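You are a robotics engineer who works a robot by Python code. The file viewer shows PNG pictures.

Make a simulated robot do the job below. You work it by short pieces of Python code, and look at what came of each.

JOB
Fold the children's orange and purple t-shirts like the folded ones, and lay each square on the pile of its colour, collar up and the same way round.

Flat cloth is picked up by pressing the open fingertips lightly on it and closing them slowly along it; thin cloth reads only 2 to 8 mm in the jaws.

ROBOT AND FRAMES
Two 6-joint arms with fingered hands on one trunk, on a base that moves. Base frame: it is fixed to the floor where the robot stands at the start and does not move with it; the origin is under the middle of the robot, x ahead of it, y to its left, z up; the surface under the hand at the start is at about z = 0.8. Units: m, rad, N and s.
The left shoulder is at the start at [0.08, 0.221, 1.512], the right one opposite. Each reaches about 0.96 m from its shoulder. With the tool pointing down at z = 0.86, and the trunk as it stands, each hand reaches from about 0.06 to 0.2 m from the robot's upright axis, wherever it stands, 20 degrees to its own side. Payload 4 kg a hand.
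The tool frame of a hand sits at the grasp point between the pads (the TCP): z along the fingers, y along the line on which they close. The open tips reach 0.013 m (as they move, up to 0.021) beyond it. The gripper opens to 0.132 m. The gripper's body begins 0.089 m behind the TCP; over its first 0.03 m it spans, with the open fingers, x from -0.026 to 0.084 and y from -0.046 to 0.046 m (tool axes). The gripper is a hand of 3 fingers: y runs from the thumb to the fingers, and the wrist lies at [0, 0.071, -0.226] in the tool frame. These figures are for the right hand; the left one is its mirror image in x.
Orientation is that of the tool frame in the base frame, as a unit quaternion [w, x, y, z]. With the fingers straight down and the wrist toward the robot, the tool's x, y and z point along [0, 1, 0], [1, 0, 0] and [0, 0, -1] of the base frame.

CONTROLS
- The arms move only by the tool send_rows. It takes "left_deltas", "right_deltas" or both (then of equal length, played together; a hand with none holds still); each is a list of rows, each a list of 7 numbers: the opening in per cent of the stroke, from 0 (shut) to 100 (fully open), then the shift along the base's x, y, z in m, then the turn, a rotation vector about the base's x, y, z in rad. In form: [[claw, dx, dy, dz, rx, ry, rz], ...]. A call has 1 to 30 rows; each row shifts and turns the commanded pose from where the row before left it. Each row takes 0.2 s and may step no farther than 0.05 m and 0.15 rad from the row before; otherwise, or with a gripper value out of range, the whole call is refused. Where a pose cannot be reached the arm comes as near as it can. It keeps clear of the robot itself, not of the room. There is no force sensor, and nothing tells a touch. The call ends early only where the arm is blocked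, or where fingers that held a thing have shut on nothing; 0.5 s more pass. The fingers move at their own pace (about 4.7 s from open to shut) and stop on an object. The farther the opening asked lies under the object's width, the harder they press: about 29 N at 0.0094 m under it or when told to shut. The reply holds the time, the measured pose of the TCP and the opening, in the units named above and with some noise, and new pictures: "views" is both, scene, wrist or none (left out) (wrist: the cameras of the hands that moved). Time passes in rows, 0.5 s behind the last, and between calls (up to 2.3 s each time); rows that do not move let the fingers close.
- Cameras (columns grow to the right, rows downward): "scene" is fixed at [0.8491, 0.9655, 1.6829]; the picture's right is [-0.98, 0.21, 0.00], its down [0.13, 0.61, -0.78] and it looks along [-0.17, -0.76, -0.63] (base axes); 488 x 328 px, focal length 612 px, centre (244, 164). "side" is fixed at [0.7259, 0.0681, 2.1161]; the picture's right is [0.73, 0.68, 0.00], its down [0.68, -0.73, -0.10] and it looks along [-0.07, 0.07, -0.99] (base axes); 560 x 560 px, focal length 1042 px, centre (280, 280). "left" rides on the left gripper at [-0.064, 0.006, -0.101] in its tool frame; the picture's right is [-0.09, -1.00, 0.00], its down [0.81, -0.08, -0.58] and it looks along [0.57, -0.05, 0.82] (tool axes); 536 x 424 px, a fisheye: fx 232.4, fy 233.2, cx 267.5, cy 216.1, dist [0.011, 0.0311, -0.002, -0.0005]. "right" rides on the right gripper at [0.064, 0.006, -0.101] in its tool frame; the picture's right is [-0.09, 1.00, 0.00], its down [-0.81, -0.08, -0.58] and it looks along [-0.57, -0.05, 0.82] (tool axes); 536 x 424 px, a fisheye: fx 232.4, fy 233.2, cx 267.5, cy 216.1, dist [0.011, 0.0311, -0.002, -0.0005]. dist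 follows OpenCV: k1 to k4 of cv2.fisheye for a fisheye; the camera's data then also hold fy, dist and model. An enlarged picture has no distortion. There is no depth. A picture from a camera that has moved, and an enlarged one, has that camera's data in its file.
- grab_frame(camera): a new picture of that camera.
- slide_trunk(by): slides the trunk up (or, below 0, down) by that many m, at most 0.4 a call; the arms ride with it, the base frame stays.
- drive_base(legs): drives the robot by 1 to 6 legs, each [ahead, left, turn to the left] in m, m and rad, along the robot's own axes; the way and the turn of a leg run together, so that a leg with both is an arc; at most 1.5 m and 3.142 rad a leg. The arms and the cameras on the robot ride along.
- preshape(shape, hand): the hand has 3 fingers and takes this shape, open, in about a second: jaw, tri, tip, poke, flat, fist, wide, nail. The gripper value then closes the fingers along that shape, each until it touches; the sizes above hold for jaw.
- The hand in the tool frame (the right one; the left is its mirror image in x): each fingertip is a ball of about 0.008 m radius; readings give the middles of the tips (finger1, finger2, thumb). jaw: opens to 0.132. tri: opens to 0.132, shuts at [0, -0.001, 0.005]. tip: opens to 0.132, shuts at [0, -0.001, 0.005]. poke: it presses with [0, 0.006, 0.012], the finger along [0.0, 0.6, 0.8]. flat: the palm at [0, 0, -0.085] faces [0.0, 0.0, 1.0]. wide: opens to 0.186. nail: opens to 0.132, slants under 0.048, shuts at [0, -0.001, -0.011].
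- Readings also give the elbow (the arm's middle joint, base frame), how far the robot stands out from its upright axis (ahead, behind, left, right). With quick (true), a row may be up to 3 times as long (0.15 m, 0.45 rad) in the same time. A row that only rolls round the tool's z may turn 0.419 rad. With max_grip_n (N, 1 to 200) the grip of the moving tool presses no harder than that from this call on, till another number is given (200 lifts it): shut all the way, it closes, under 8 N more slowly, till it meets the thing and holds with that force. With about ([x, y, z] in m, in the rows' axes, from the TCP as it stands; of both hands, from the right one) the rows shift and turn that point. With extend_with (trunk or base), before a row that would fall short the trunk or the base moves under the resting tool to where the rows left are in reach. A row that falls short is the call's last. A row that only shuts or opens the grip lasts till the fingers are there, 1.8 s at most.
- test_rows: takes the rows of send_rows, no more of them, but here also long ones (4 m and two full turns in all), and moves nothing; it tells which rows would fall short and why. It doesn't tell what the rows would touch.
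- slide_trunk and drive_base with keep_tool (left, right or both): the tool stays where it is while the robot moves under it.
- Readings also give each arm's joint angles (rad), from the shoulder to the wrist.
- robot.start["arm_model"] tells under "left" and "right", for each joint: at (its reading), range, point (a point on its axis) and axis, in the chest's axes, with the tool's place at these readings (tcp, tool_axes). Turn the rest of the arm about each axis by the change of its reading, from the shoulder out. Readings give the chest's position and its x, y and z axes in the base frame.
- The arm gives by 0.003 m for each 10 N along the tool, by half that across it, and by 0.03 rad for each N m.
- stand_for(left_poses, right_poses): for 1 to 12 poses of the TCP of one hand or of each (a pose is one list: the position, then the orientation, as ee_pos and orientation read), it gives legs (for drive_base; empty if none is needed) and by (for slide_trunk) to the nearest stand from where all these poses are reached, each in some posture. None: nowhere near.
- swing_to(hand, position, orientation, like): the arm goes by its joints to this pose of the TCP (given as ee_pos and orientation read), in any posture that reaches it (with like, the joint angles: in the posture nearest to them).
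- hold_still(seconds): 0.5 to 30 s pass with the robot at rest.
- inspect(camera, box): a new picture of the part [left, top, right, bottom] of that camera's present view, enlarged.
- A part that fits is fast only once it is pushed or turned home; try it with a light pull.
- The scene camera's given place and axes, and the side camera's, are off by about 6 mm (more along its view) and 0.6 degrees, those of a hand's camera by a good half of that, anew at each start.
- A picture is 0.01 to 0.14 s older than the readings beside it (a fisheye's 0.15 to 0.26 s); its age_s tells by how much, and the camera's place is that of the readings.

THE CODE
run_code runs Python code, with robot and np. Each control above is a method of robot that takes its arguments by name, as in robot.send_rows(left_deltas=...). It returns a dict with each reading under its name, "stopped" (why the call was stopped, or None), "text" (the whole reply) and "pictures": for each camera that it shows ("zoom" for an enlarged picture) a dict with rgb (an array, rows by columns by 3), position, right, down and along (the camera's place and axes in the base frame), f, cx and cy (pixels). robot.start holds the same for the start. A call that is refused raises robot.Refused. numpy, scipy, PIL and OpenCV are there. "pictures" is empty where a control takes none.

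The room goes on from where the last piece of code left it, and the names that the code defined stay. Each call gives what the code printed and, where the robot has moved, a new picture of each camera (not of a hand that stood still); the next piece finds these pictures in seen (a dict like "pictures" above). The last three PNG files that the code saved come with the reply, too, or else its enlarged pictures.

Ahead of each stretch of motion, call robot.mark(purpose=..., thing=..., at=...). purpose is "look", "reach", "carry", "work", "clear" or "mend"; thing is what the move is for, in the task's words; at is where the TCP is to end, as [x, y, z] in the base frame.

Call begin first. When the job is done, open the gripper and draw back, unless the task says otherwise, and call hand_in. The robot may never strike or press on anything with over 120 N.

Request:
begin()

```text
The code runs in /workdir/runs/start0.
clock: 0.0
left_ee_pos: [0.7289, 0.2216, 0.9949]
left_orientation: [0.175, 0.685, 0.685, 0.175]
left_grip_width: 0.132
left_shape: jaw
left_fingertips: [[-0.0121, 0.074, 0.0052], [0.0114, 0.0742, 0.0056], [0.0002, -0.0752, 0.0043]]
left_joint angles: [0.0, 0.637, 0.0, 1.035, 0.0, -1.866, 0.0]
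left_elbow: [0.334, 0.221, 1.233]
right_ee_pos: [0.6805, -0.0625, 1.0718]
right_orientation: [-0.001, 0.707, 0.707, -0.002]
right_grip_width: 0.132
right_shape: jaw
right_fingertips: [[0.0121, 0.0736, 0.0054], [-0.0122, 0.074, 0.0042], [0.0, -0.075, 0.0044]]
right_joint angles: [-0.232, 1.267, 0.0, 0.01, 0.159, -1.958, 0.241]
right_elbow: [0.439, -0.136, 1.435]
trunk travel left (down, up): [-0.764, 0.076]
robot x, y, heading: [-0.0004, 0.0021, -0.003]
stands out: [0.81, 0.29, 0.29, 0.31]
chest position: [0.006, 0.0007, 1.5114]
chest axes: [[1.0, 0.0, -0.004], [0.0, 1.0, -0.0005], [0.004, 0.0005, 1.0]]
at 0 s; pictures: scene, right, left, side
```

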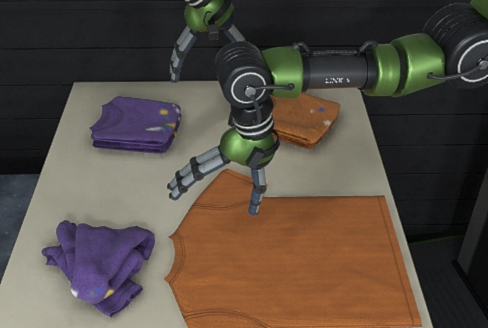

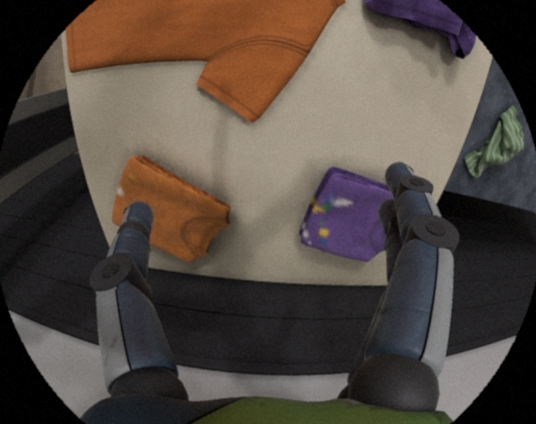

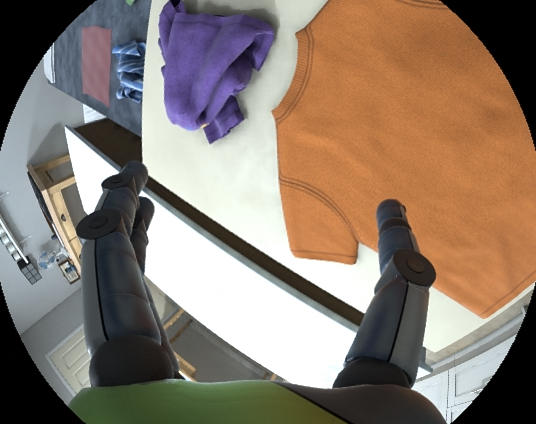

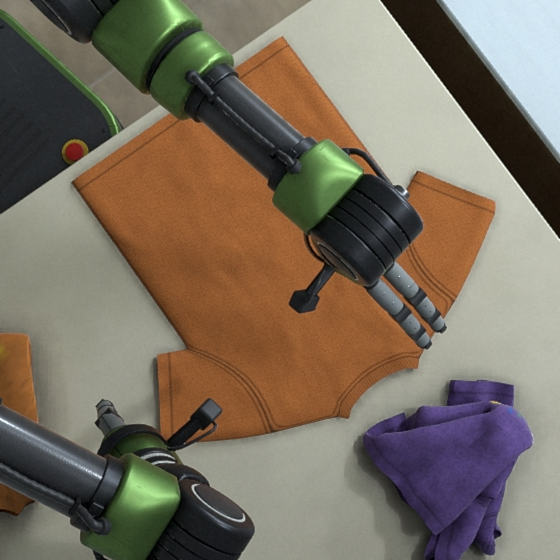

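```python
import numpy as np, json
from PIL import Image
print(robot.start.keys())
for k,v in robot.start.items():
    if k not in('pictures','text'): print(k,v)
for k,p in robot.start['pictures'].items():
    print(k,{a:(b if a!='rgb' else b.shape) for a,b in p.items()})
r=robot.inspect(camera='scene',box=[70,75,210,170])
print(r.keys(), r['pictures'].keys())
Image.fromarray(r['pictures']['zoom']['rgb']).save('z1.png')
print({a:(b if a!='rgb' else b.shape) for a,b in r['pictures']['zoom'].items()})
r=robot.inspect(camera='scene',box=[240,75,380,170])
Image.fromarray(r['pictures']['zoom']['rgb']).save('z2.png')
r=robot.inspect(camera='scene',box=[20,200,200,328])
Image.fromarray(r['pictures']['zoom']['rgb']).save('z3.png')
```

```text
dict_keys(['stopped', 'text', 'clock', 'left_ee_pos', 'left_orientation', 'left_grip_width', 'left_shape', 'left_fingertips', 'left_joint angles', 'left_elbow', 'right_ee_pos', 'right_orientation', 'right_grip_width', 'right_shape', 'right_fingertips', 'right_joint angles', 'right_elbow', 'trunk travel left (down, up)', 'robot x, y, heading', 'stands out', 'chest position', 'chest axes', 'pictures', 'arm_model'])
stopped None
clock 0.0
left_ee_pos [0.7289, 0.2216, 0.9949]
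left_orientation [0.175, 0.685, 0.685, 0.175]
left_grip_width 0.132
left_shape jaw
left_fingertips [[-0.0121, 0.074, 0.0052], [0.0114, 0.0742, 0.0056], [0.0002, -0.0752, 0.0043]]
left_joint angles [0.0, 0.637, 0.0, 1.035, 0.0, -1.866, 0.0]
left_elbow [0.334, 0.221, 1.233]
right_ee_pos [0.6805, -0.0625, 1.0718]
right_orientation [-0.001, 0.707, 0.707, -0.002]
right_grip_width 0.132
right_shape jaw
right_fingertips [[0.0121, 0.0736, 0.0054], [-0.0122, 0.074, 0.0042], [0.0, -0.075, 0.0044]]
right_joint angles [-0.232, 1.267, 0.0, 0.01, 0.159, -1.958, 0.241]
right_elbow [0.439, -0.136, 1.435]
trunk travel left (down, up) [-0.764, 0.076]
robot x, y, heading [-0.0004, 0.0021, -0.003]
stands out [0.81, 0.29, 0.29, 0.31]
chest position [0.006, 0.0007, 1.5114]
chest axes [[1.0, 0.0, -0.004], [0.0, 1.0, -0.0005], [0.004, 0.0005, 1.0]]
arm_model {'left': {'at': [0.00035, 0.63722, 0.0, 1.03533, -0.00052, -1.86576, 0.00017], 'range': [[-1.8675, 1.8675], [-1.15192, 2.16421], [0.0, 0.0], [0.03491, 2.56563], [-2.86234, 2.86234], [-2.00713, 2.00713], [-3.00197, 3.00197]], 'point': [[0.0735, 0.22, 0.1042], [0.074, 0.2201, 0.0005], [0.1413, 0.2202, -0.0896], [0.3287, 0.2203, -0.2773], [0.4415, 0.2203, -0.3035], [0.6728, 0.2204, -0.279], [0.6596, 0.2205, -0.3477]], 'axis': [[-0.004, -0.0005, 1.0], [0.0003, -1.0, -0.0005], [0.0, 0.0, 0.0], [0.0003, -1.0, -0.0005], [-0.9944, -0.0003, -0.1054], [0.0004, -1.0, -0.0009], [0.1883, -0.0009, 0.9821]], 'slides': [False, False, False, False, False, False, False], 'tcp': [0.7209, 0.2207, -0.5104], 'tool_axes': [[-0.0005, 1.0, 0.001], [0.8734, -0.0001, 0.4871], [0.4871, 0.0011, -0.8734]]}, 'right': {'at': [-0.23283, 1.26624, 0.0, 0.01134, 0.15952, -1.95861, 0.24086], 'range': [[-1.8675, 1.8675], [-1.15192, 2.16421], [0.0, 0.0], [0.03491, 2.56563], [-2.86234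, 2.86234], [-2.00713, 2.00713], [-3.00197, 3.00197]], 'point': [[0.0735, -0.2216, 0.1039], [0.074, -0.2216, 0.0003], [0.1785, -0.1968, -0.033], [0.4334, -0.1364, -0.0744], [0.525, -0.1147, -0.142], [0.7419, -0.0633, -0.2083], [0.697, -0.0634, -0.2621]], 'axis': [[0.004, 0.0005, -1.0], [0.2307, -0.973, 0.0004], [0.0, 0.0, 0.0], [0.2307, -0.973, 0.0004], [0.9326, 0.221, -0.2852], [0.1837, -0.9712, -0.1519], [-0.6402, -0.001, -0.7682]], 'slides': [False, False, False, False, False, False, False], 'tcp': [0.6719, -0.0635, -0.4342], 'tool_axes': [[-0.0005, 1.0, -0.0009], [1.0, 0.0005, 0.0034], [0.0034, -0.0009, -1.0]]}}
scene {'position': array([0.8491, 0.9655, 1.6829]), 'right': array([-0.9767,  0.2144,  0.    ]), 'down': array([ 0.1348,  0.6139, -0.7778]), 'along': array([-0.1668, -0.7597, -0.6286]), 'f': 612.1, 'cx': 244.0, 'cy': 164.0, 'age_s': 0.11, 'rgb': (328, 488, 3)}
right {'position': array([0.687 , 0.0026, 1.1729]), 'right': array([ 0.9957, -0.0921, -0.0031]), 'down': array([-0.0735, -0.8139,  0.5763]), 'along': array([-0.0556, -0.5736, -0.8173]), 'f': 232.4, 'cx': 267.5, 'cy': 216.1, 'fy': 233.2, 'dist': array([ 0.011 ,  0.0311, -0.002 , -0.0005]), 'model': 'fisheye', 'age_s': 0.226, 'rgb': (424, 536, 3)}
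left {'position': array([0.6851, 0.1571, 1.0864]), 'right': array([-0.8728, -0.0929, -0.4792]), 'down': array([-0.3438,  0.8139,  0.4683]), 'along': array([ 0.3465,  0.5735, -0.7423]), 'f': 232.4, 'cx': 267.5, 'cy': 216.1, 'fy': 233.2, 'dist': array([ 0.011 ,  0.0311, -0.002 , -0.0005]), 'model': 'fisheye', 'age_s': 0.239, 'rgb': (424, 536, 3)}
side {'position': array([0.7259, 0.0681, 2.1161]), 'right': array([0.733 , 0.6802, 0.    ]), 'down': array([ 0.6766, -0.7292, -0.1022]), 'along': array([-0.0695,  0.0749, -0.9948]), 'f': 1041.9, 'cx': 280.0, 'cy': 280.0, 'age_s': 0.134, 'rgb': (560, 560, 3)}
dict_keys(['stopped', 'text', '3.45 times; it has an f, cx and cy of its own', 'pictures']) dict_keys(['zoom'])
{'position': array([0.8491, 0.9655, 1.6829]), 'right': array([-0.9767,  0.2144,  0.    ]), 'down': array([ 0.1348,  0.6139, -0.7778]), 'along': array([-0.1668, -0.7597, -0.6286]), 'f': 2113.2, 'cx': 603.1, 'cy': 307.3, 'age_s': 0.11, 'rgb': (328, 488, 3)}
at 0 s; pictures: z1.png, z2.png, z3.png
```

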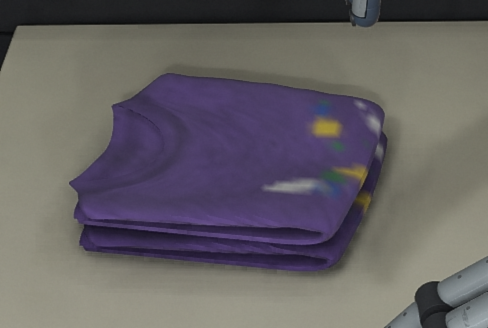

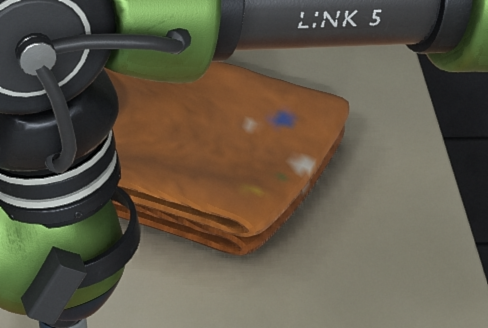

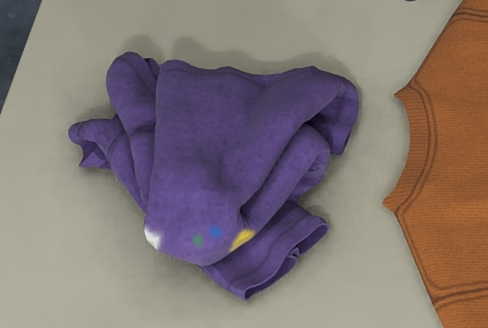

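```python
def zoom(cam,box,fn):
    r=robot.inspect(camera=cam,box=box); p=r['pictures']['zoom']
    Image.fromarray(p['rgb']).save(fn); return p
z1=zoom('right',[100,140,245,280],'z1.png')
z2=zoom('right',[285,145,420,280],'z2.png')
z3=zoom('side',[340,360,560,560],'z3.png')
```

```text
at 0 s; pictures: z1.png, z2.png, z3.png
```

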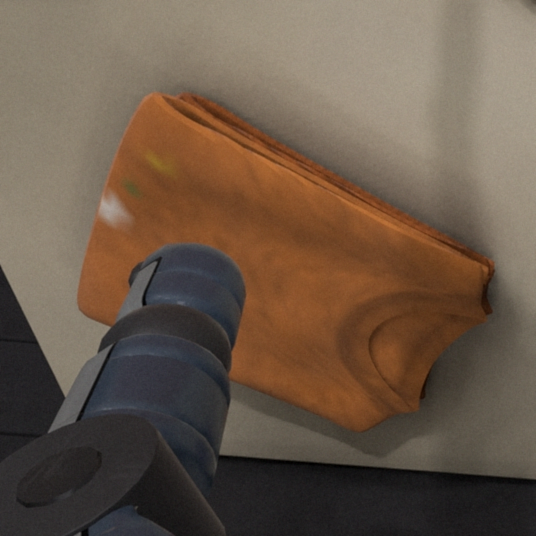

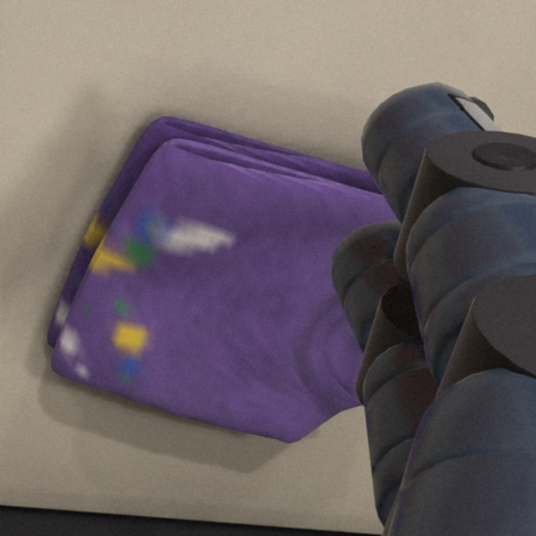

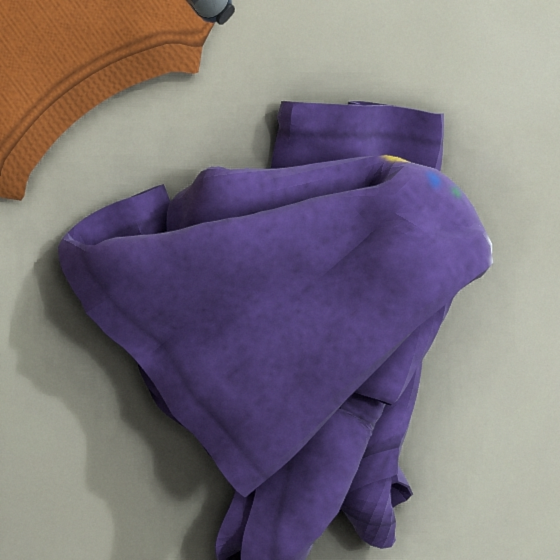

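```python
import cv2
from scipy.spatial.transform import Rotation as Rot
from PIL import ImageDraw
def proj(p,P):
    P=np.asarray(P,float); d=P-np.asarray(p['position'])
    x=d@np.asarray(p['right']); y=d@np.asarray(p['down']); z=d@np.asarray(p['along'])
    if p.get('model')=='fisheye':
        r=np.hypot(x,y); th=np.arctan2(r,z); k=p['dist']
        td=th*(1+k[0]*th**2+k[1]*th**4+k[2]*th**6+k[3]*th**8)
        s=td/np.maximum(r,1e-9)
        return np.stack([p['cx']+p['f']*x*s,p['cy']+p['fy']*y*s],-1)
    z=np.where(z>1e-3,z,1e-3)
    return np.stack([p['cx']+p['f']*x/z,p['cy']+p.get('fy',p['f'])*y/z],-1)
def ray(p,u,v):
    a=(u-p['cx'])/p['f']; b=(v-p['cy'])/p.get('fy',p['f'])
    if p.get('model')=='fisheye':
        td=np.hypot(a,b); th=td; k=p['dist']
        for i in range(30):
            f=th*(1+k[0]*th**2+k[1]*th**4+k[2]*th**6+k[3]*th**8)-td
            df=1+3*k[0]*th**2+5*k[1]*th**4+7*k[2]*th**6+9*k[3]*th**8
            th-=f/df
        s=np.sin(th)/max(td,1e-9); d=np.array([a*s,b*s,np.cos(th)])
    else: d=np.array([a,b,1.])
    D=d[0]*np.asarray(p['right'])+d[1]*np.asarray(p['down'])+d[2]*np.asarray(p['along'])
    return D/np.linalg.norm(D)
def bp(p,u,v,z=0.8):
    D=ray(p,u,v); o=np.asarray(p['position']); return o+D*(z-o[2])/D[2]
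def tri(obs):
    A=np.zeros((3,3)); b=np.zeros(3)
    for p,u,v in obs:
        D=ray(p,u,v); M=np.eye(3)-np.outer(D,D); A+=M; b+=M@np.asarray(p['position'])
    X=np.linalg.solve(A,b)
    return X,[float(np.linalg.norm(np.cross(X-np.asarray(p['position']),ray(p,u,v)))) for p,u,v in obs]
def ortho(p,fn=None,z=0.8,xr=(0.25,1.25),yr=(-0.55,0.7),s=800,grid=0.1,marks=()):
    # picture up = +x, picture left = +y
    xs=np.arange(xr[1],xr[0],-1/s); ys=np.arange(yr[1],yr[0],-1/s)
    X,Y=np.meshgrid(xs,ys,indexing='ij'); P=np.stack([X,Y,np.full_like(X,z)],-1)
    uv=proj(p,P).astype(np.float32)
    im=cv2.remap(np.ascontiguousarray(p['rgb']),uv[...,0],uv[...,1],cv2.INTER_CUBIC)
    if fn is None: return im
    I=Image.fromarray(im); d=ImageDraw.Draw(I,'RGBA')
    if grid:
        for x in np.arange(np.ceil(xr[0]/grid)*grid,xr[1],grid):
            r=(xr[1]-x)*s; d.line([(0,r),(I.width,r)],fill=(0,255,255,70)); d.text((2,r),'%.2f'%x,fill=(255,255,0,255))
        for y in np.arange(np.ceil(yr[0]/grid)*grid,yr[1],grid):
            c=(yr[1]-y)*s; d.line([(c,0),(c,I.height)],fill=(0,255,255,70)); d.text((c+2,2),'%.2f'%y,fill=(255,255,0,255))
    for m in marks:
        r=(xr[1]-m[0])*s; c=(yr[1]-m[1])*s; d.ellipse([c-3,r-3,c+3,r+3],outline=(255,0,0,255))
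    I.save(fn); return im
S0=robot.start['pictures']
ortho(S0['side'],'o1.png');ortho(S0['scene'],'o2.png');ortho(S0['right'],'o3.png');
```

```text
at 0 s; pictures: o1.png, o2.png, o3.png
```

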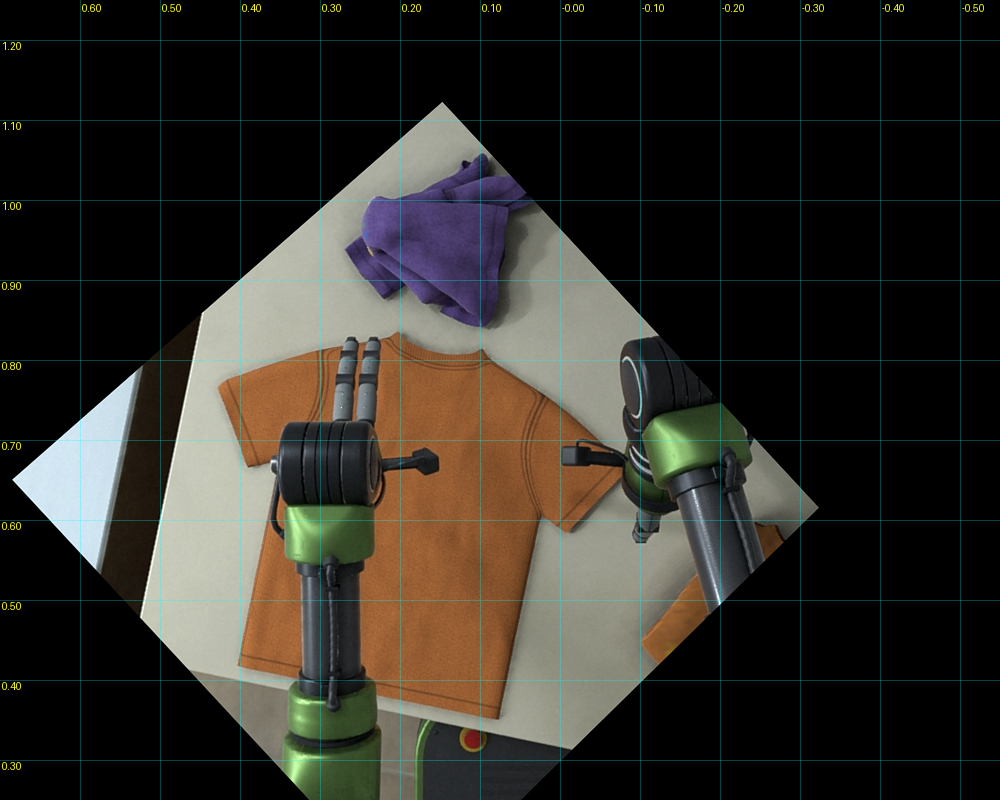

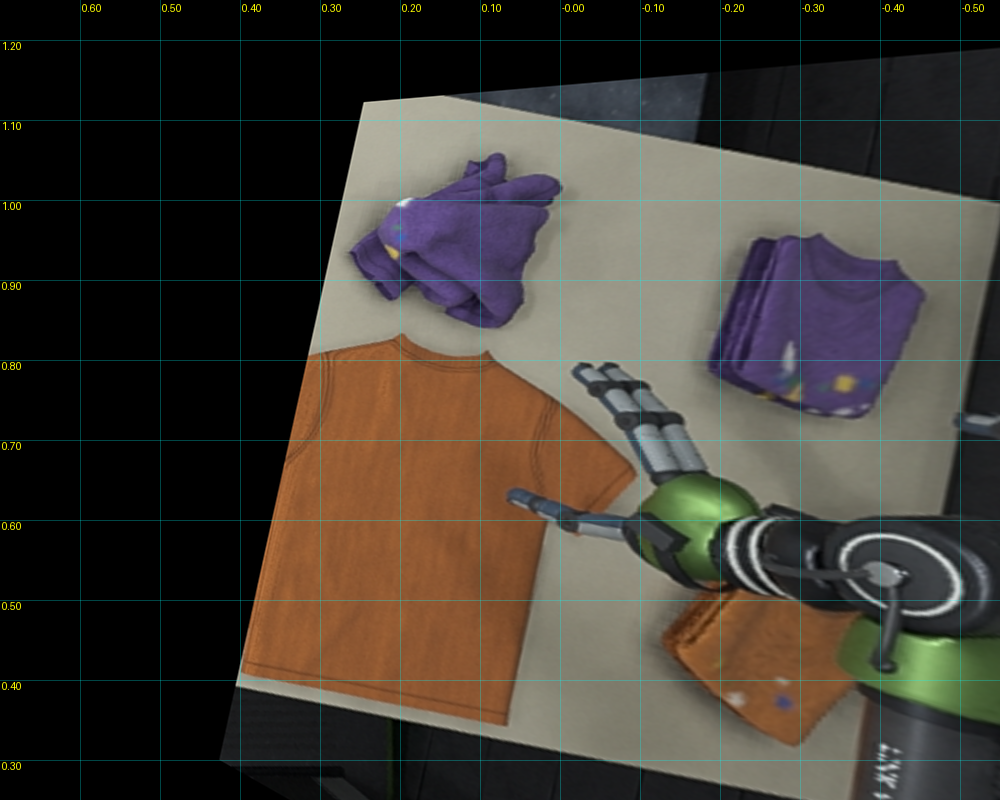

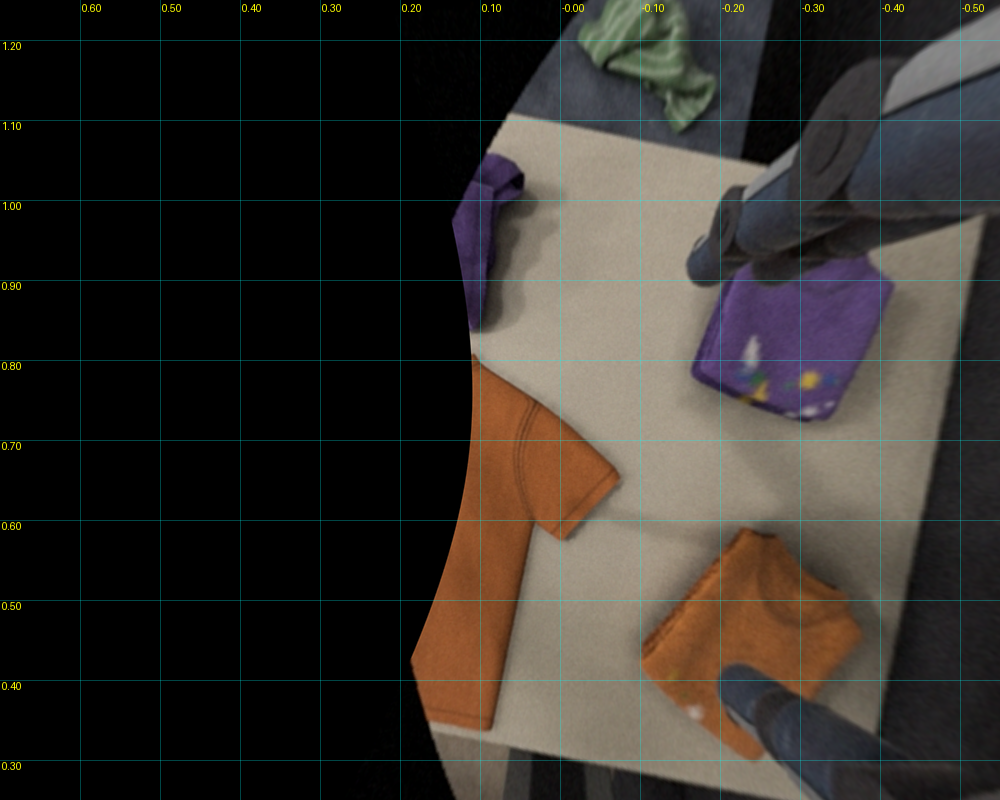

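```python
ortho(S0['left'],'o1.png')
za=zoom('side',[60,20,320,220],'z1.png')
zb=zoom('side',[140,320,380,470],'z2.png')
```

```text
at 0 s; pictures: o1.png, z1.png, z2.png
```

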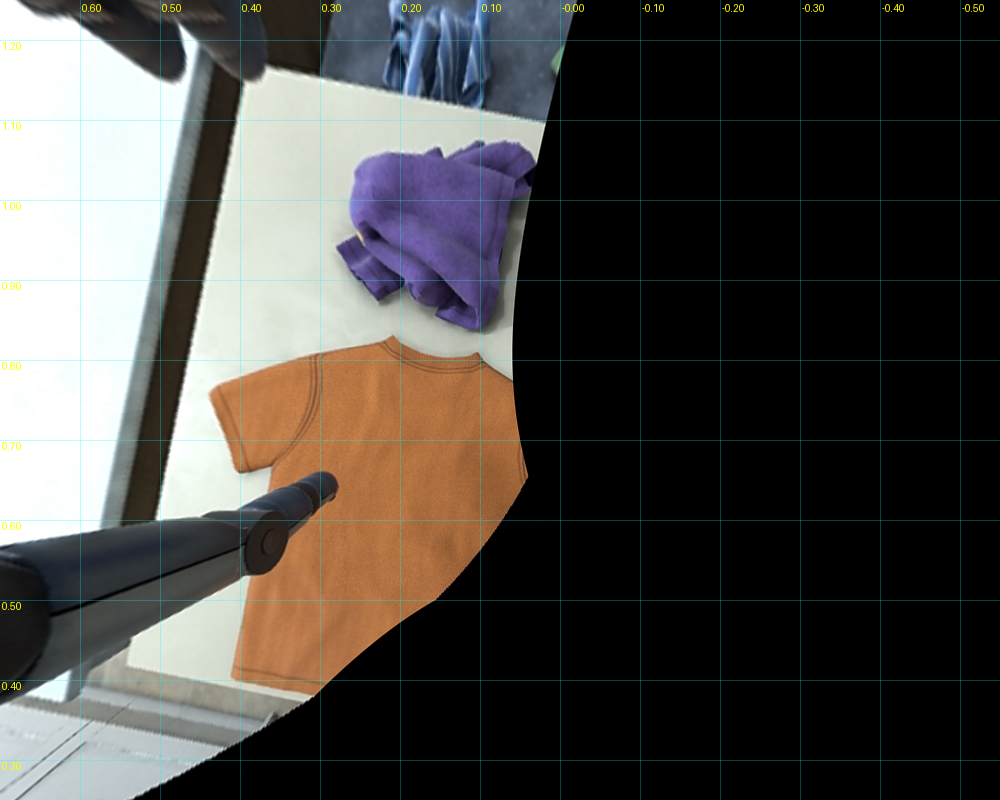

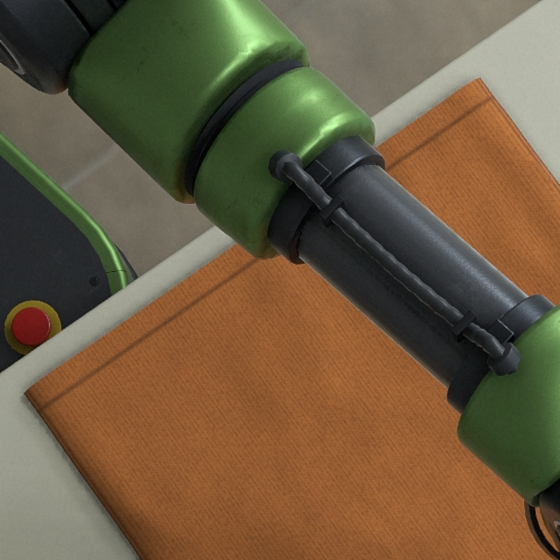

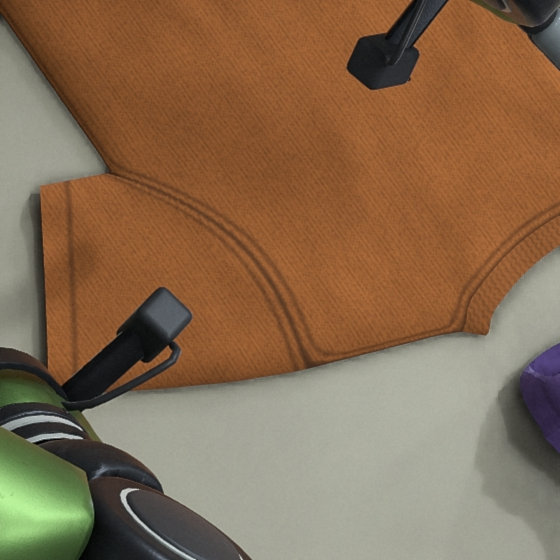

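```python
def cam_now(cam):
    return robot.grab_frame(camera=cam)['pictures'][cam]
def zbox(p,xr,yr,z,pad=4):
    C=np.array([[x,y,zz] for x in np.linspace(*xr,5) for y in np.linspace(*yr,5) for zz in (z,)])
    uv=proj(p,C); H,W=p['rgb'].shape[:2]
    return [int(max(0,uv[:,0].min()-pad)),int(max(0,uv[:,1].min()-pad)),int(min(W,uv[:,0].max()+pad)),int(min(H,uv[:,1].max()+pad))]
def zo(cam,xr,yr,z,fn,s=2000,grid=0.05,p=None,marks=()):
    if p is None: p=cam_now(cam)
    q=robot.inspect(camera=cam,box=zbox(p,xr,yr,z))['pictures']['zoom']
    ortho(q,fn,z=z,xr=xr,yr=yr,s=s,grid=grid,marks=marks); return q
def hcat(fns,out):
    ims=[Image.open(f).convert('RGB') for f in fns]; W=sum(i.width for i in ims); H=max(i.height for i in ims)
    o=Image.new('RGB',(W,H)); x=0
    for i in ims: o.paste(i,(x,0)); x+=i.width
    o.save(out)
import os; os.makedirs('/tmp/w',exist_ok=True)
pp_s=zo('scene',(0.68,1.0),(-0.45,-0.13),0.84,'/tmp/w/a.png'); pp_r=zo('right',(0.68,1.0),(-0.45,-0.13),0.84,'/tmp/w/b.png'); hcat(['/tmp/w/a.png','/tmp/w/b.png'],'o1.png')
po_s=zo('scene',(0.3,0.62),(-0.38,-0.06),0.84,'/tmp/w/a.png'); po_r=zo('right',(0.3,0.62),(-0.38,-0.06),0.84,'/tmp/w/b.png'); po_d=zo('side',(0.3,0.62),(-0.38,-0.06),0.84,'/tmp/w/c.png'); hcat(['/tmp/w/a.png','/tmp/w/b.png','/tmp/w/c.png'],'o2.png')
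```

```text
at 0 s; pictures: b.png, c.png, o2.png
```

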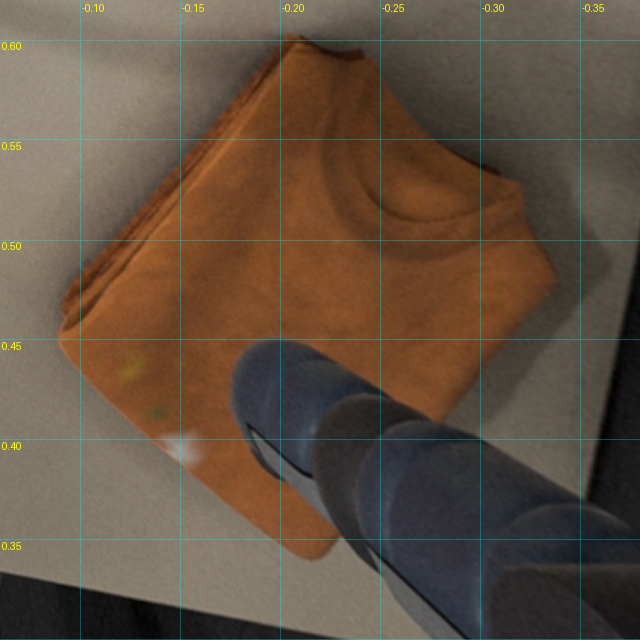

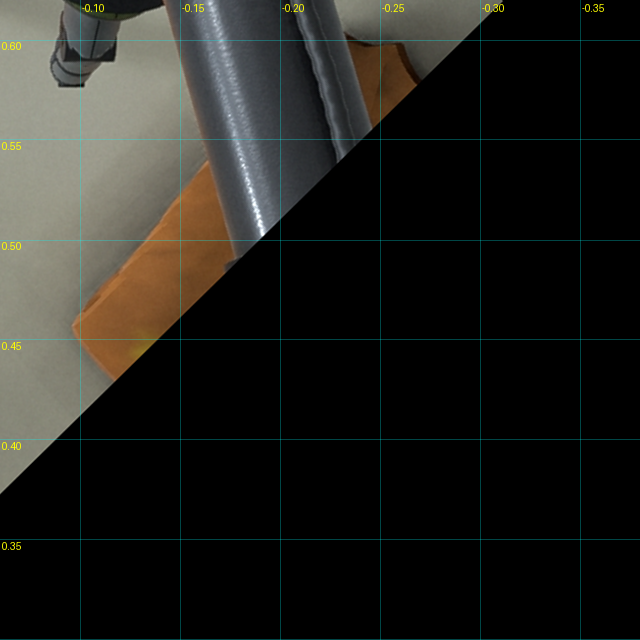

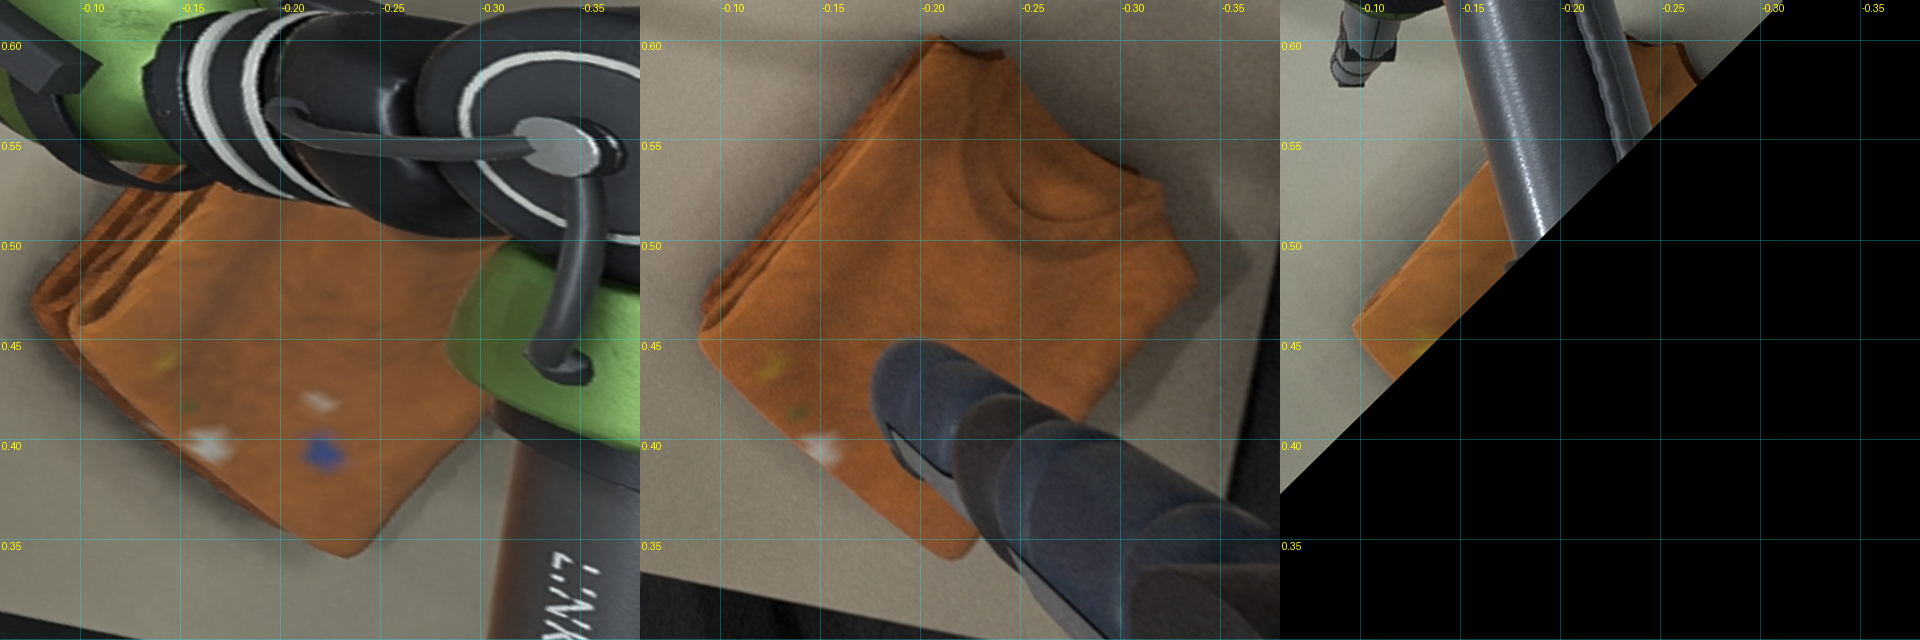

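View /workdir/runs/start0/o1.png

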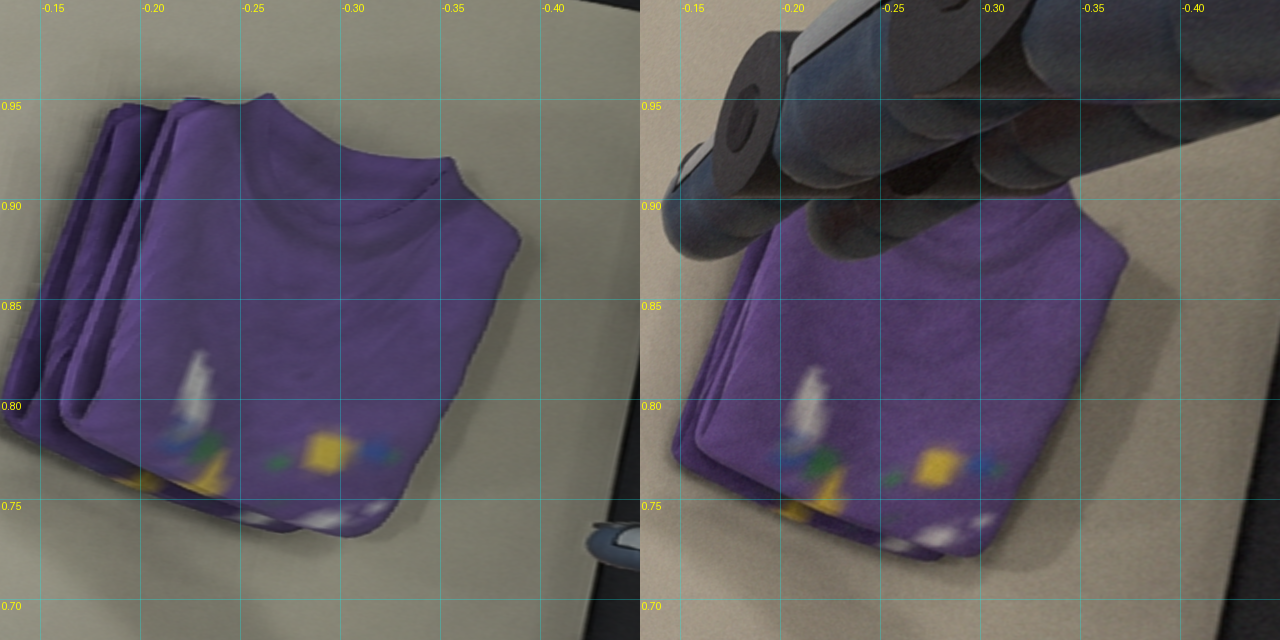

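```python
feats={'hemL':(0.416,0.402),'hemR':(0.35,0.078),'pitR':(0.606,0.025),'slR1':(0.585,-0.013),'slR2':(0.66,-0.08),'colR':(0.812,0.098),'colL':(0.835,0.203),'slL2':(0.767,0.428),'slL1':(0.667,0.39)}
def patch(cam,c,z,h=0.03,s=3000):
    p=S0[cam]; uv=proj(p,[c[0],c[1],z]); H,W=p['rgb'].shape[:2]
    if not(0<uv[0]<W and 0<uv[1]<H): return np.zeros((180,180,3),np.uint8)
    b=zbox(p,(c[0]-1.3*h,c[0]+1.3*h),(c[1]-1.3*h,c[1]+1.3*h),z)
    try: q=robot.inspect(camera=cam,box=b)['pictures']['zoom']
    except Exception as e: q=p
    return ortho(q,None,z=z,xr=(c[0]-h,c[0]+h),yr=(c[1]-h,c[1]+h),s=s)[:180,:180]
rows=[];PT={}
for cam in ['side','scene','left','right']:
    row=[]
    for n,c in feats.items():
        im=patch(cam,c,0.806); PT[cam,n]=im.copy(); im=im.copy(); im[90,::3]=255; im[::3,90]=255; row.append(im)
    rows.append(np.hstack(row))
Image.fromarray(np.vstack(rows)).save('o1.png')
```

```text
at 0 s; pictures: o1.png
```

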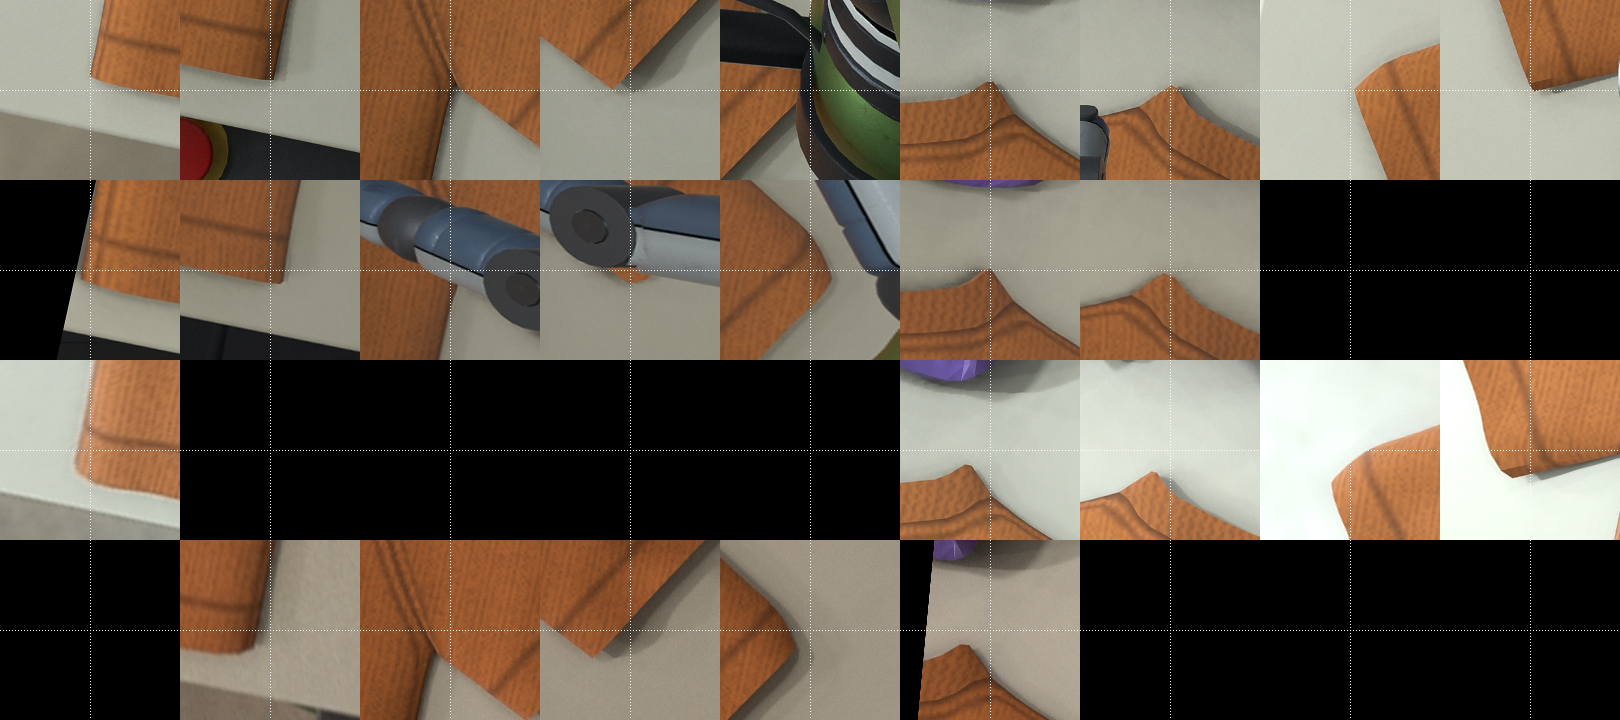

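```python
from scipy.optimize import least_squares
picks={'side':{'hemL':(91,77),'hemR':(93,81),'pitR':(98,87),'slR1':(74,90),'colR':(91,82),'colL':(93,86),'slL2':(95,91),'slL1':(93,90)},
'scene':{'hemL':(82,99),'hemR':(103,103),'pitR':(97,105),'slR2':(111,99),'colR':(88,89),'colL':(85,93)},
'left':{'hemL':(78,116),'colR':(68,104),'colL':(74,111),'slL2':(71,124),'slL1':(72,117)},
'right':{'hemR':(72,112),'pitR':(78,114),'slR1':(55,118),'slR2':(78,109),'colR':(65,104)}}
obs=[]
for cam,d in picks.items():
    for n,(u,v) in d.items():
        c=feats[n]; obs.append((cam,n,np.array([c[0]-(v-90)/3000,c[1]-(u-90)/3000,0.806])))
for cam,n,P in [('scene','py',(0.7735,-0.2935)),('right','py',(0.766,-0.278)),('scene','ow',(0.398,-0.1645)),('right','ow',(0.396,-0.1505)),('scene','pw',(0.8235,-0.23)),('right','pw',(0.8155,-0.218)),('scene','oy',(0.438,-0.142)),('right','oy',(0.435,-0.126)),('side','oy',(0.445,-0.133))]:
    obs.append((cam,n,np.array([*P,0.84])))
names=sorted({o[1] for o in obs}); cams=['side','scene','left','right']
def corr(p,c):
    q=dict(p); R=Rot.from_rotvec(c[3:]).as_matrix(); q['position']=np.asarray(p['position'])+c[:3]
    for k in('right','down','along'): q[k]=R@np.asarray(p[k])
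    return q
def res(x):
    C=x[:24].reshape(4,6); X=x[24:-1].reshape(-1,3); zc=x[-1]; r=[]
    for cam,n,P in obs:
        p=S0[cam]; q=corr(p,C[cams.index(cam)]); uv=proj(p,P); D=ray(q,*uv)
        r+=list(np.cross(X[names.index(n)]-q['position'],D)/0.001)
    for i,cam in enumerate(cams):
        k=1 if i<2 else 0.55
        r+=list(C[i,:3]/(0.005*k))+list(C[i,3:]/(0.007*k))
    for i,n in enumerate(names):
        if n in feats: r.append((X[i,2]-zc)/0.002)
    return np.array(r)
X0=np.array([[o[2] for o in obs if o[1]==n][0] for n in names])
sol=least_squares(res,np.r_[np.zeros(24),X0.ravel(),0.806])
np.set_printoptions(precision=4,suppress=True,linewidth=160)
CC=dict(zip(cams,sol.x[:24].reshape(4,6))); print(CC, sol.cost, sol.x[-1])
FX=dict(zip(names,sol.x[24:-1].reshape(-1,3)))
for n in names: print(n,FX[n])
```

```text
{'side': array([-0.0022,  0.0018,  0.0033,  0.0036,  0.004 ,  0.0036]), 'scene': array([-0.0021, -0.0035, -0.001 ,  0.006 ,  0.0018, -0.0009]), 'left': array([ 0.0005,  0.001 , -0.001 , -0.0003, -0.0007, -0.0036]), 'right': array([ 0.0008, -0.0005,  0.0003, -0.0022, -0.0008,  0.0019])} 7.692632541332992 0.8049270374192805
colL [0.8293 0.2093 0.8041]
colR [0.808  0.1053 0.805 ]
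hemL [0.4098 0.4082 0.8049]
hemR [0.3443 0.0819 0.8062]
ow [ 0.3976 -0.1521  0.8407]
oy [ 0.4381 -0.1273  0.8427]
pitR [0.5983 0.0282 0.8036]
pw [ 0.8188 -0.2221  0.8362]
py [ 0.7688 -0.2824  0.8375]
slL1 [0.6588 0.3968 0.8051]
slL2 [0.7577 0.4346 0.8051]
slR1 [ 0.5769 -0.0024  0.8052]
slR2 [ 0.6542 -0.0776  0.8052]
at 0 s; pictures: none, as the robot has not moved
```

```python
AM=robot.start['arm_model']; JI=[0,1,3,4,5,6]
def rv(a,t):
    a=np.asarray(a,float); a=a/np.linalg.norm(a); K=np.array([[0,-a[2],a[1]],[a[2],0,-a[0]],[-a[1],a[0],0]])
    return np.eye(3)+np.sin(t)*K+(1-np.cos(t))*K@K
def fk(h,q,full=False):
    m=AM[h]; R=np.eye(3); t=np.zeros(3); pts=[];axs=[]
    for i,j in enumerate(JI):
        p=np.array(m['point'][j]); pts.append(R@p+t); axs.append(R@np.array(m['axis'][j]))
        Rj=rv(m['axis'][j],q[i]-m['at'][j]); t=R@(p-Rj@p)+t; R=R@Rj
    P=R@np.array(m['tcp'])+t; T=R@np.array(m['tool_axes']).T
    return (P,T,np.array(pts),np.array(axs)) if full else (P,T)
LO={h:np.array([AM[h]['range'][j][0] for j in JI]) for h in AM}; HI={h:np.array([AM[h]['range'][j][1] for j in JI]) for h in AM}
def ik(h,P,T,q0,it=60):
    q=np.array(q0,float)
    for k in range(it):
        p,t,pts,axs=fk(h,q,True); e=np.r_[P-p,0.3*Rot.from_matrix(T@t.T).as_rotvec()]
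        if np.linalg.norm(e)<2e-4: break
        J=np.vstack([np.cross(axs,p-pts).T,0.3*axs.T])
        dq=J.T@np.linalg.solve(J@J.T+1e-4*np.eye(6),e); dq*=min(1,0.4/np.abs(dq).max())
        q=np.clip(q+dq,LO[h],HI[h])
    return q,np.linalg.norm(e)
def tochest(P,T,st):
    x,y,hd,z=st; R=rv([0,0,1],hd); c=np.array([x,y,z])+R@np.array([0.006,0,0])
    return R.T@(np.asarray(P)-c),R.T@T
def tool(yaw,tilt=0,tdir=0):
    # yaw: direction of tool y (thumb->fingers), deg; tilt: fingers lean by that many deg so that they point toward direction tdir
    a=np.radians(yaw); y=np.array([np.cos(a),np.sin(a),0]); z=np.array([0,0,-1.]); T=np.stack([np.cross(y,z),y,z],1)
    d=np.radians(tdir); return rv([np.sin(d),-np.cos(d),0],np.radians(tilt))@T
def allik(h,P,T,st):
    p,t=tochest(P,T,st); out=[]
    for q0 in ([0,0.6,1.2,0,-1.2,0],[0,0.6,1.2,0.8,-1.2,2],[0,0.6,1.2,-0.8,-1.2,-2],[0,0.6,1.2,-0.8,-1.2,2],[0,0.6,1.2,0.8,-1.2,-2],[0,0.6,1.2,2.5,1.2,0],[0,0.6,1.2,-2.5,1.2,0],[0,0.6,1.2,1.5,1.2,-1],[0,0.6,1.2,-1.5,1.2,1]):
        q,e=ik(h,p,t,q0)
        if e<1e-3 and not any(np.abs(q-o).max()<0.05 for o in out): out.append(q)
    return out
st=(0,0,0,1.5114)
print(tool(0), tool(0,29)[:,2])
for h in('left','right'):
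    p,t,pts,axs=fk(h,[AM[h]['at'][j] for j in JI],True); print(h,t.T@axs[5], t.T@(pts[4]-p), t.T@(pts[5]-p))
for zc in (1.51,1.35):
  for P in([0.4,0.05,0.81],[0.7,0.05,0.81]):
    for yaw in range(-180,180,45):
        print(zc,P,yaw,[np.round(q,2).tolist() for q in allik('left',P,tool(yaw),(0,0,0,zc))])
```

```text
[[ 0.  1.  0.]
 [ 1.  0.  0.]
 [ 0.  0. -1.]] [ 0.4848  0.     -0.8746]
left [-0.      0.6428 -0.766 ] [-0.      0.0707 -0.2255] [-0.      0.0257 -0.172 ]
right [ 0.     -0.6428  0.766 ] [-0.      0.0708 -0.2257] [-0.0001  0.0257 -0.172 ]
1.51 [0.4, 0.05, 0.81] -180 [[-0.6, -0.18, 1.56, -0.5, -0.85, -2.31], [-0.6, -0.18, 1.56, 2.64, 0.85, 0.83]]
1.51 [0.4, 0.05, 0.81] -135 [[-0.69, -0.05, 1.44, -0.71, -1.37, -1.53], [-0.69, -0.05, 1.44, 2.43, 1.37, 1.61]]
1.51 [0.4, 0.05, 0.81] -90 [[-0.65, 0.09, 1.28, -0.55, -1.8, -0.93], [-0.65, 0.09, 1.28, 2.59, 1.8, 2.21]]
1.51 [0.4, 0.05, 0.81] -45 []
1.51 [0.4, 0.05, 0.81] 0 [[-0.41, 0.17, 1.18, 0.29, -1.99, 0.44], [-0.41, 0.17, 1.18, -2.85, 1.99, -2.7]]
1.51 [0.4, 0.05, 0.81] 45 [[-0.32, 0.06, 1.32, 0.62, -1.71, 1.08], [-0.32, 0.06, 1.32, -2.52, 1.71, -2.06]]
1.51 [0.4, 0.05, 0.81] 90 [[-0.3, -0.09, 1.48, 0.71, -1.24, 1.69], [-0.3, -0.09, 1.48, -2.43, 1.24, -1.45]]
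1.51 [0.4, 0.05, 0.81] 135 [[-0.42, -0.19, 1.58, 0.34, -0.75, 2.6], [-0.42, -0.19, 1.58, -2.8, 0.75, -0.54]]
1.51 [0.7, 0.05, 0.81] -180 []
1.51 [0.7, 0.05, 0.81] -135 []
1.51 [0.7, 0.05, 0.81] -90 []
1.51 [0.7, 0.05, 0.81] -45 []
1.51 [0.7, 0.05, 0.81] 0 []
1.51 [0.7, 0.05, 0.81] 45 []
1.51 [0.7, 0.05, 0.81] 90 []
1.51 [0.7, 0.05, 0.81] 135 []
1.35 [0.4, 0.05, 0.81] -180 [[-0.6, -0.2, 2.06, -0.39, -1.27, -2.54], [-0.6, -0.2, 2.06, 2.75, 1.27, 0.6]]
1.35 [0.4, 0.05, 0.81] -135 [[-0.69, -0.08, 1.94, -0.7, -1.73, -1.83], [-0.69, -0.08, 1.94, 2.44, 1.73, 1.31]]
1.35 [0.4, 0.05, 0.81] -90 []
1.35 [0.4, 0.05, 0.81] -45 []
1.35 [0.4, 0.05, 0.81] 0 []
1.35 [0.4, 0.05, 0.81] 45 []
1.35 [0.4, 0.05, 0.81] 90 [[-0.3, -0.11, 1.97, 0.66, -1.61, 1.99], [-0.3, -0.11, 1.97, -2.48, 1.61, -1.16]]
1.35 [0.4, 0.05, 0.81] 135 [[-0.42, -0.22, 2.07, 0.25, -1.2, 2.77]]
1.35 [0.7, 0.05, 0.81] -180 [[-0.3, 0.56, 1.07, -0.23, -0.97, -2.77]]
1.35 [0.7, 0.05, 0.81] -135 [[-0.37, 0.7, 0.82, -0.66, -1.27, -1.87], [-0.37, 0.7, 0.83, 2.48, 1.27, 1.27]]
1.35 [0.7, 0.05, 0.81] -90 []
1.35 [0.7, 0.05, 0.81] -45 []
1.35 [0.7, 0.05, 0.81] 0 []
1.35 [0.7, 0.05, 0.81] 45 []
1.35 [0.7, 0.05, 0.81] 90 [[-0.16, 0.78, 0.67, 0.7, -1.38, 1.62], [-0.16, 0.78, 0.67, -2.44, 1.38, -1.52]]
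1.35 [0.7, 0.05, 0.81] 135 [[-0.21, 0.58, 1.03, 0.42, -1.04, 2.46], [-0.21, 0.58, 1.03, -2.72, 1.04, -0.68]]
at 0 s; pictures: none, as the robot has not moved
```

```python
TH=np.radians(-11.3); RT=rv([0,0,1],TH)
def W(u,v,z): return RT@np.array([u,v,z],float)
def U(P): return RT.T@np.asarray(P,float)
def toolT(yaw,tilt=0,tdir=0): return RT@tool(yaw,tilt,tdir)
for n in names: print(n,U(FX[n]))
def standT(u,v,hd,z): p=W(u,v,0); return (p[0],p[1],TH+np.radians(hd),z)
def caps(h,q,st):
    p,t,pts,axs=fk(h,q,True); x,y,hd,z=st; R=rv([0,0,1],hd); c=np.array([x,y,z])+R@np.array([0.006,0,0]); f=lambda a:R@a+c
    sx=1 if h=='right' else -1
    return [(f(pts[1]),f(pts[2]),0.055),(f(pts[2]),f(pts[4]),0.048),(f(pts[4]),f(p+t@[0,0,-0.125]),0.048),(f(p+t@[0,0,-0.1]),f(p+t@[0,0,-0.01]),0.03),(f(p+t@[0,0,-0.12]),f(p+t@[sx*0.068,0.006,-0.105]),0.02)]
def segd(a,b,c,d):
    s=np.linspace(0,1,12)[:,None]; A=a+(b-a)*s; B=c+(d-c)*s
    return np.sqrt(((A[:,None]-B[None])**2).sum(-1).min())
def armgap(ql,qr,st):
    return min(segd(a,b,c,d)-r-r2 for a,b,r in caps('left',ql,st) for c,d,r2 in caps('right',qr,st))
def margin(h,q): return np.minimum(q-LO[h],HI[h]-q).min()
def best(h,P,T,st):
    s=[q for q in allik(h,P,T,st) if q[4]<0]
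    return s[0] if s else None
vc=0.314
cases=[((0.655,vc-0.225,0.815,0,0),(0.35,vc-0.13,0.815,0,0)),((0.655,vc+0.055,0.825,35,-90),(0.35,vc-0.04,0.825,35,-90)),((0.655,vc+0.225,0.815,0,0),(0.35,vc+0.13,0.815,0,0)),((0.655,vc-0.055,0.825,35,90),(0.35,vc+0.04,0.825,35,90)),((0.655,vc-0.09,0.93,20,-90),(0.35,vc-0.09,0.85,20,-90)),((0.655,vc+0.09,0.93,20,90),(0.35,vc+0.09,0.85,20,90))]
for s in [(0.02,0.25,0,1.45),(0.02,0.25,0,1.40),(0.02,0.25,0,1.35),(0.02,0.31,0,1.42)]:
    st=standT(*s); print(s)
    for l,r in cases:
        ql=best('left',W(*l[:3]),toolT(90,*l[3:]),st); qr=best('right',W(*r[:3]),toolT(-90,*r[3:]),st)
        print('  ',None if ql is None else np.round(ql,2),None if qr is None else np.round(qr,2), None if ql is None or qr is None else round(armgap(ql,qr,st),3))
```

```text
colL [0.7722 0.3677 0.8041]
colR [0.7717 0.2616 0.805 ]
hemL [0.3218 0.4806 0.8049]
hemR [0.3215 0.1478 0.8062]
ow [ 0.4197 -0.0713  0.8407]
oy [ 0.4546 -0.039   0.8427]
pitR [0.5812 0.1449 0.8036]
pw [ 0.8464 -0.0573  0.8362]
py [ 0.8093 -0.1262  0.8375]
slL1 [0.5683 0.5182 0.8051]
slL2 [0.6578 0.5747 0.8051]
slR1 [0.5662 0.1107 0.8052]
slR2 [0.6568 0.0521 0.8052]
(0.02, 0.25, 0, 1.45)
   None [-0.33 -0.31  1.87  0.67 -1.36  1.82] None
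   None [-0.91  0.06  1.54  0.06 -1.53  2.48] None
   [ 0.25  0.64  0.65  0.67 -1.51  1.2 ] [-0.95  0.12  1.43  0.46 -1.01  2.38] 0.103
   None [-0.51 -0.22  1.58  1.39 -1.03  1.49] None
   [-0.18  0.52  1.07  1.04 -1.43  1.69] [-0.69 -0.16  1.87  0.27 -1.49  2.27] 0.098
   [-0.14  0.51  1.24  0.35 -1.69  1.76] [-0.75 -0.11  1.68  0.9  -0.94  2.01] 0.089
(0.02, 0.25, 0, 1.4)
   None [-0.33 -0.32  2.02  0.66 -1.47  1.91] None
   [ 0.15  0.63  0.59  1.27 -1.62  1.2 ] [-0.91  0.06  1.69  0.06 -1.68  2.48] 0.075
   [ 0.25  0.57  0.92  0.68 -1.67  1.33] [-0.95  0.12  1.59  0.43 -1.14  2.45] 0.062
   [-0.47  0.83  0.48  0.08 -1.27  2.02] [-0.51 -0.25  1.76  1.31 -1.07  1.65] 0.13
   [-0.18  0.52  1.22  1.02 -1.5   1.82] [-0.69 -0.14  2.    0.27 -1.63  2.31] 0.087
   [-0.14  0.53  1.35  0.36 -1.82  1.81] [-0.75 -0.11  1.83  0.83 -1.04  2.15] 0.051
(0.02, 0.25, 0, 1.35)
   [-0.51  0.83  0.6   0.67 -1.14  1.89] [-0.33 -0.31  2.16  0.65 -1.59  2.  ] 0.098
   [ 0.15  0.54  0.9   1.29 -1.69  1.41] [-0.91  0.07  1.81  0.06 -1.82  2.49] 0.058
   [ 0.25  0.55  1.1   0.69 -1.79  1.43] [-0.95  0.13  1.72  0.41 -1.27  2.51] 0.031
   [-0.47  0.74  0.79  0.08 -1.49  2.04] [-0.51 -0.26  1.91  1.23 -1.11  1.8 ] 0.079
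   [-0.18  0.54  1.33  1.02 -1.57  1.93] [-0.69 -0.11  2.12  0.27 -1.78  2.35] 0.077
   [-0.14  0.57  1.44  0.37 -1.93  1.86] [-0.75 -0.1   1.96  0.77 -1.14  2.26] 0.015
(0.02, 0.31, 0, 1.42)
   None [-0.1  -0.35  1.99  0.69 -1.56  1.69] None
   [ 0.05  0.67  0.45  1.31 -1.5   1.13] [-0.8  -0.07  1.76  0.06 -1.64  2.38] 0.118
   [ 0.14  0.54  0.91  0.69 -1.57  1.39] [-0.85 -0.01  1.68  0.48 -1.15  2.34] 0.098
   None [-0.3  -0.3   1.74  1.34 -1.24  1.52] None
   [-0.29  0.57  1.09  1.01 -1.37  1.79] [-0.53 -0.24  2.04  0.3  -1.61  2.14] 0.12
   [-0.24  0.55  1.25  0.34 -1.71  1.88] [-0.6  -0.21  1.87  0.92 -1.11  1.98] 0.091
at 0 s; pictures: none, as the robot has not moved
```

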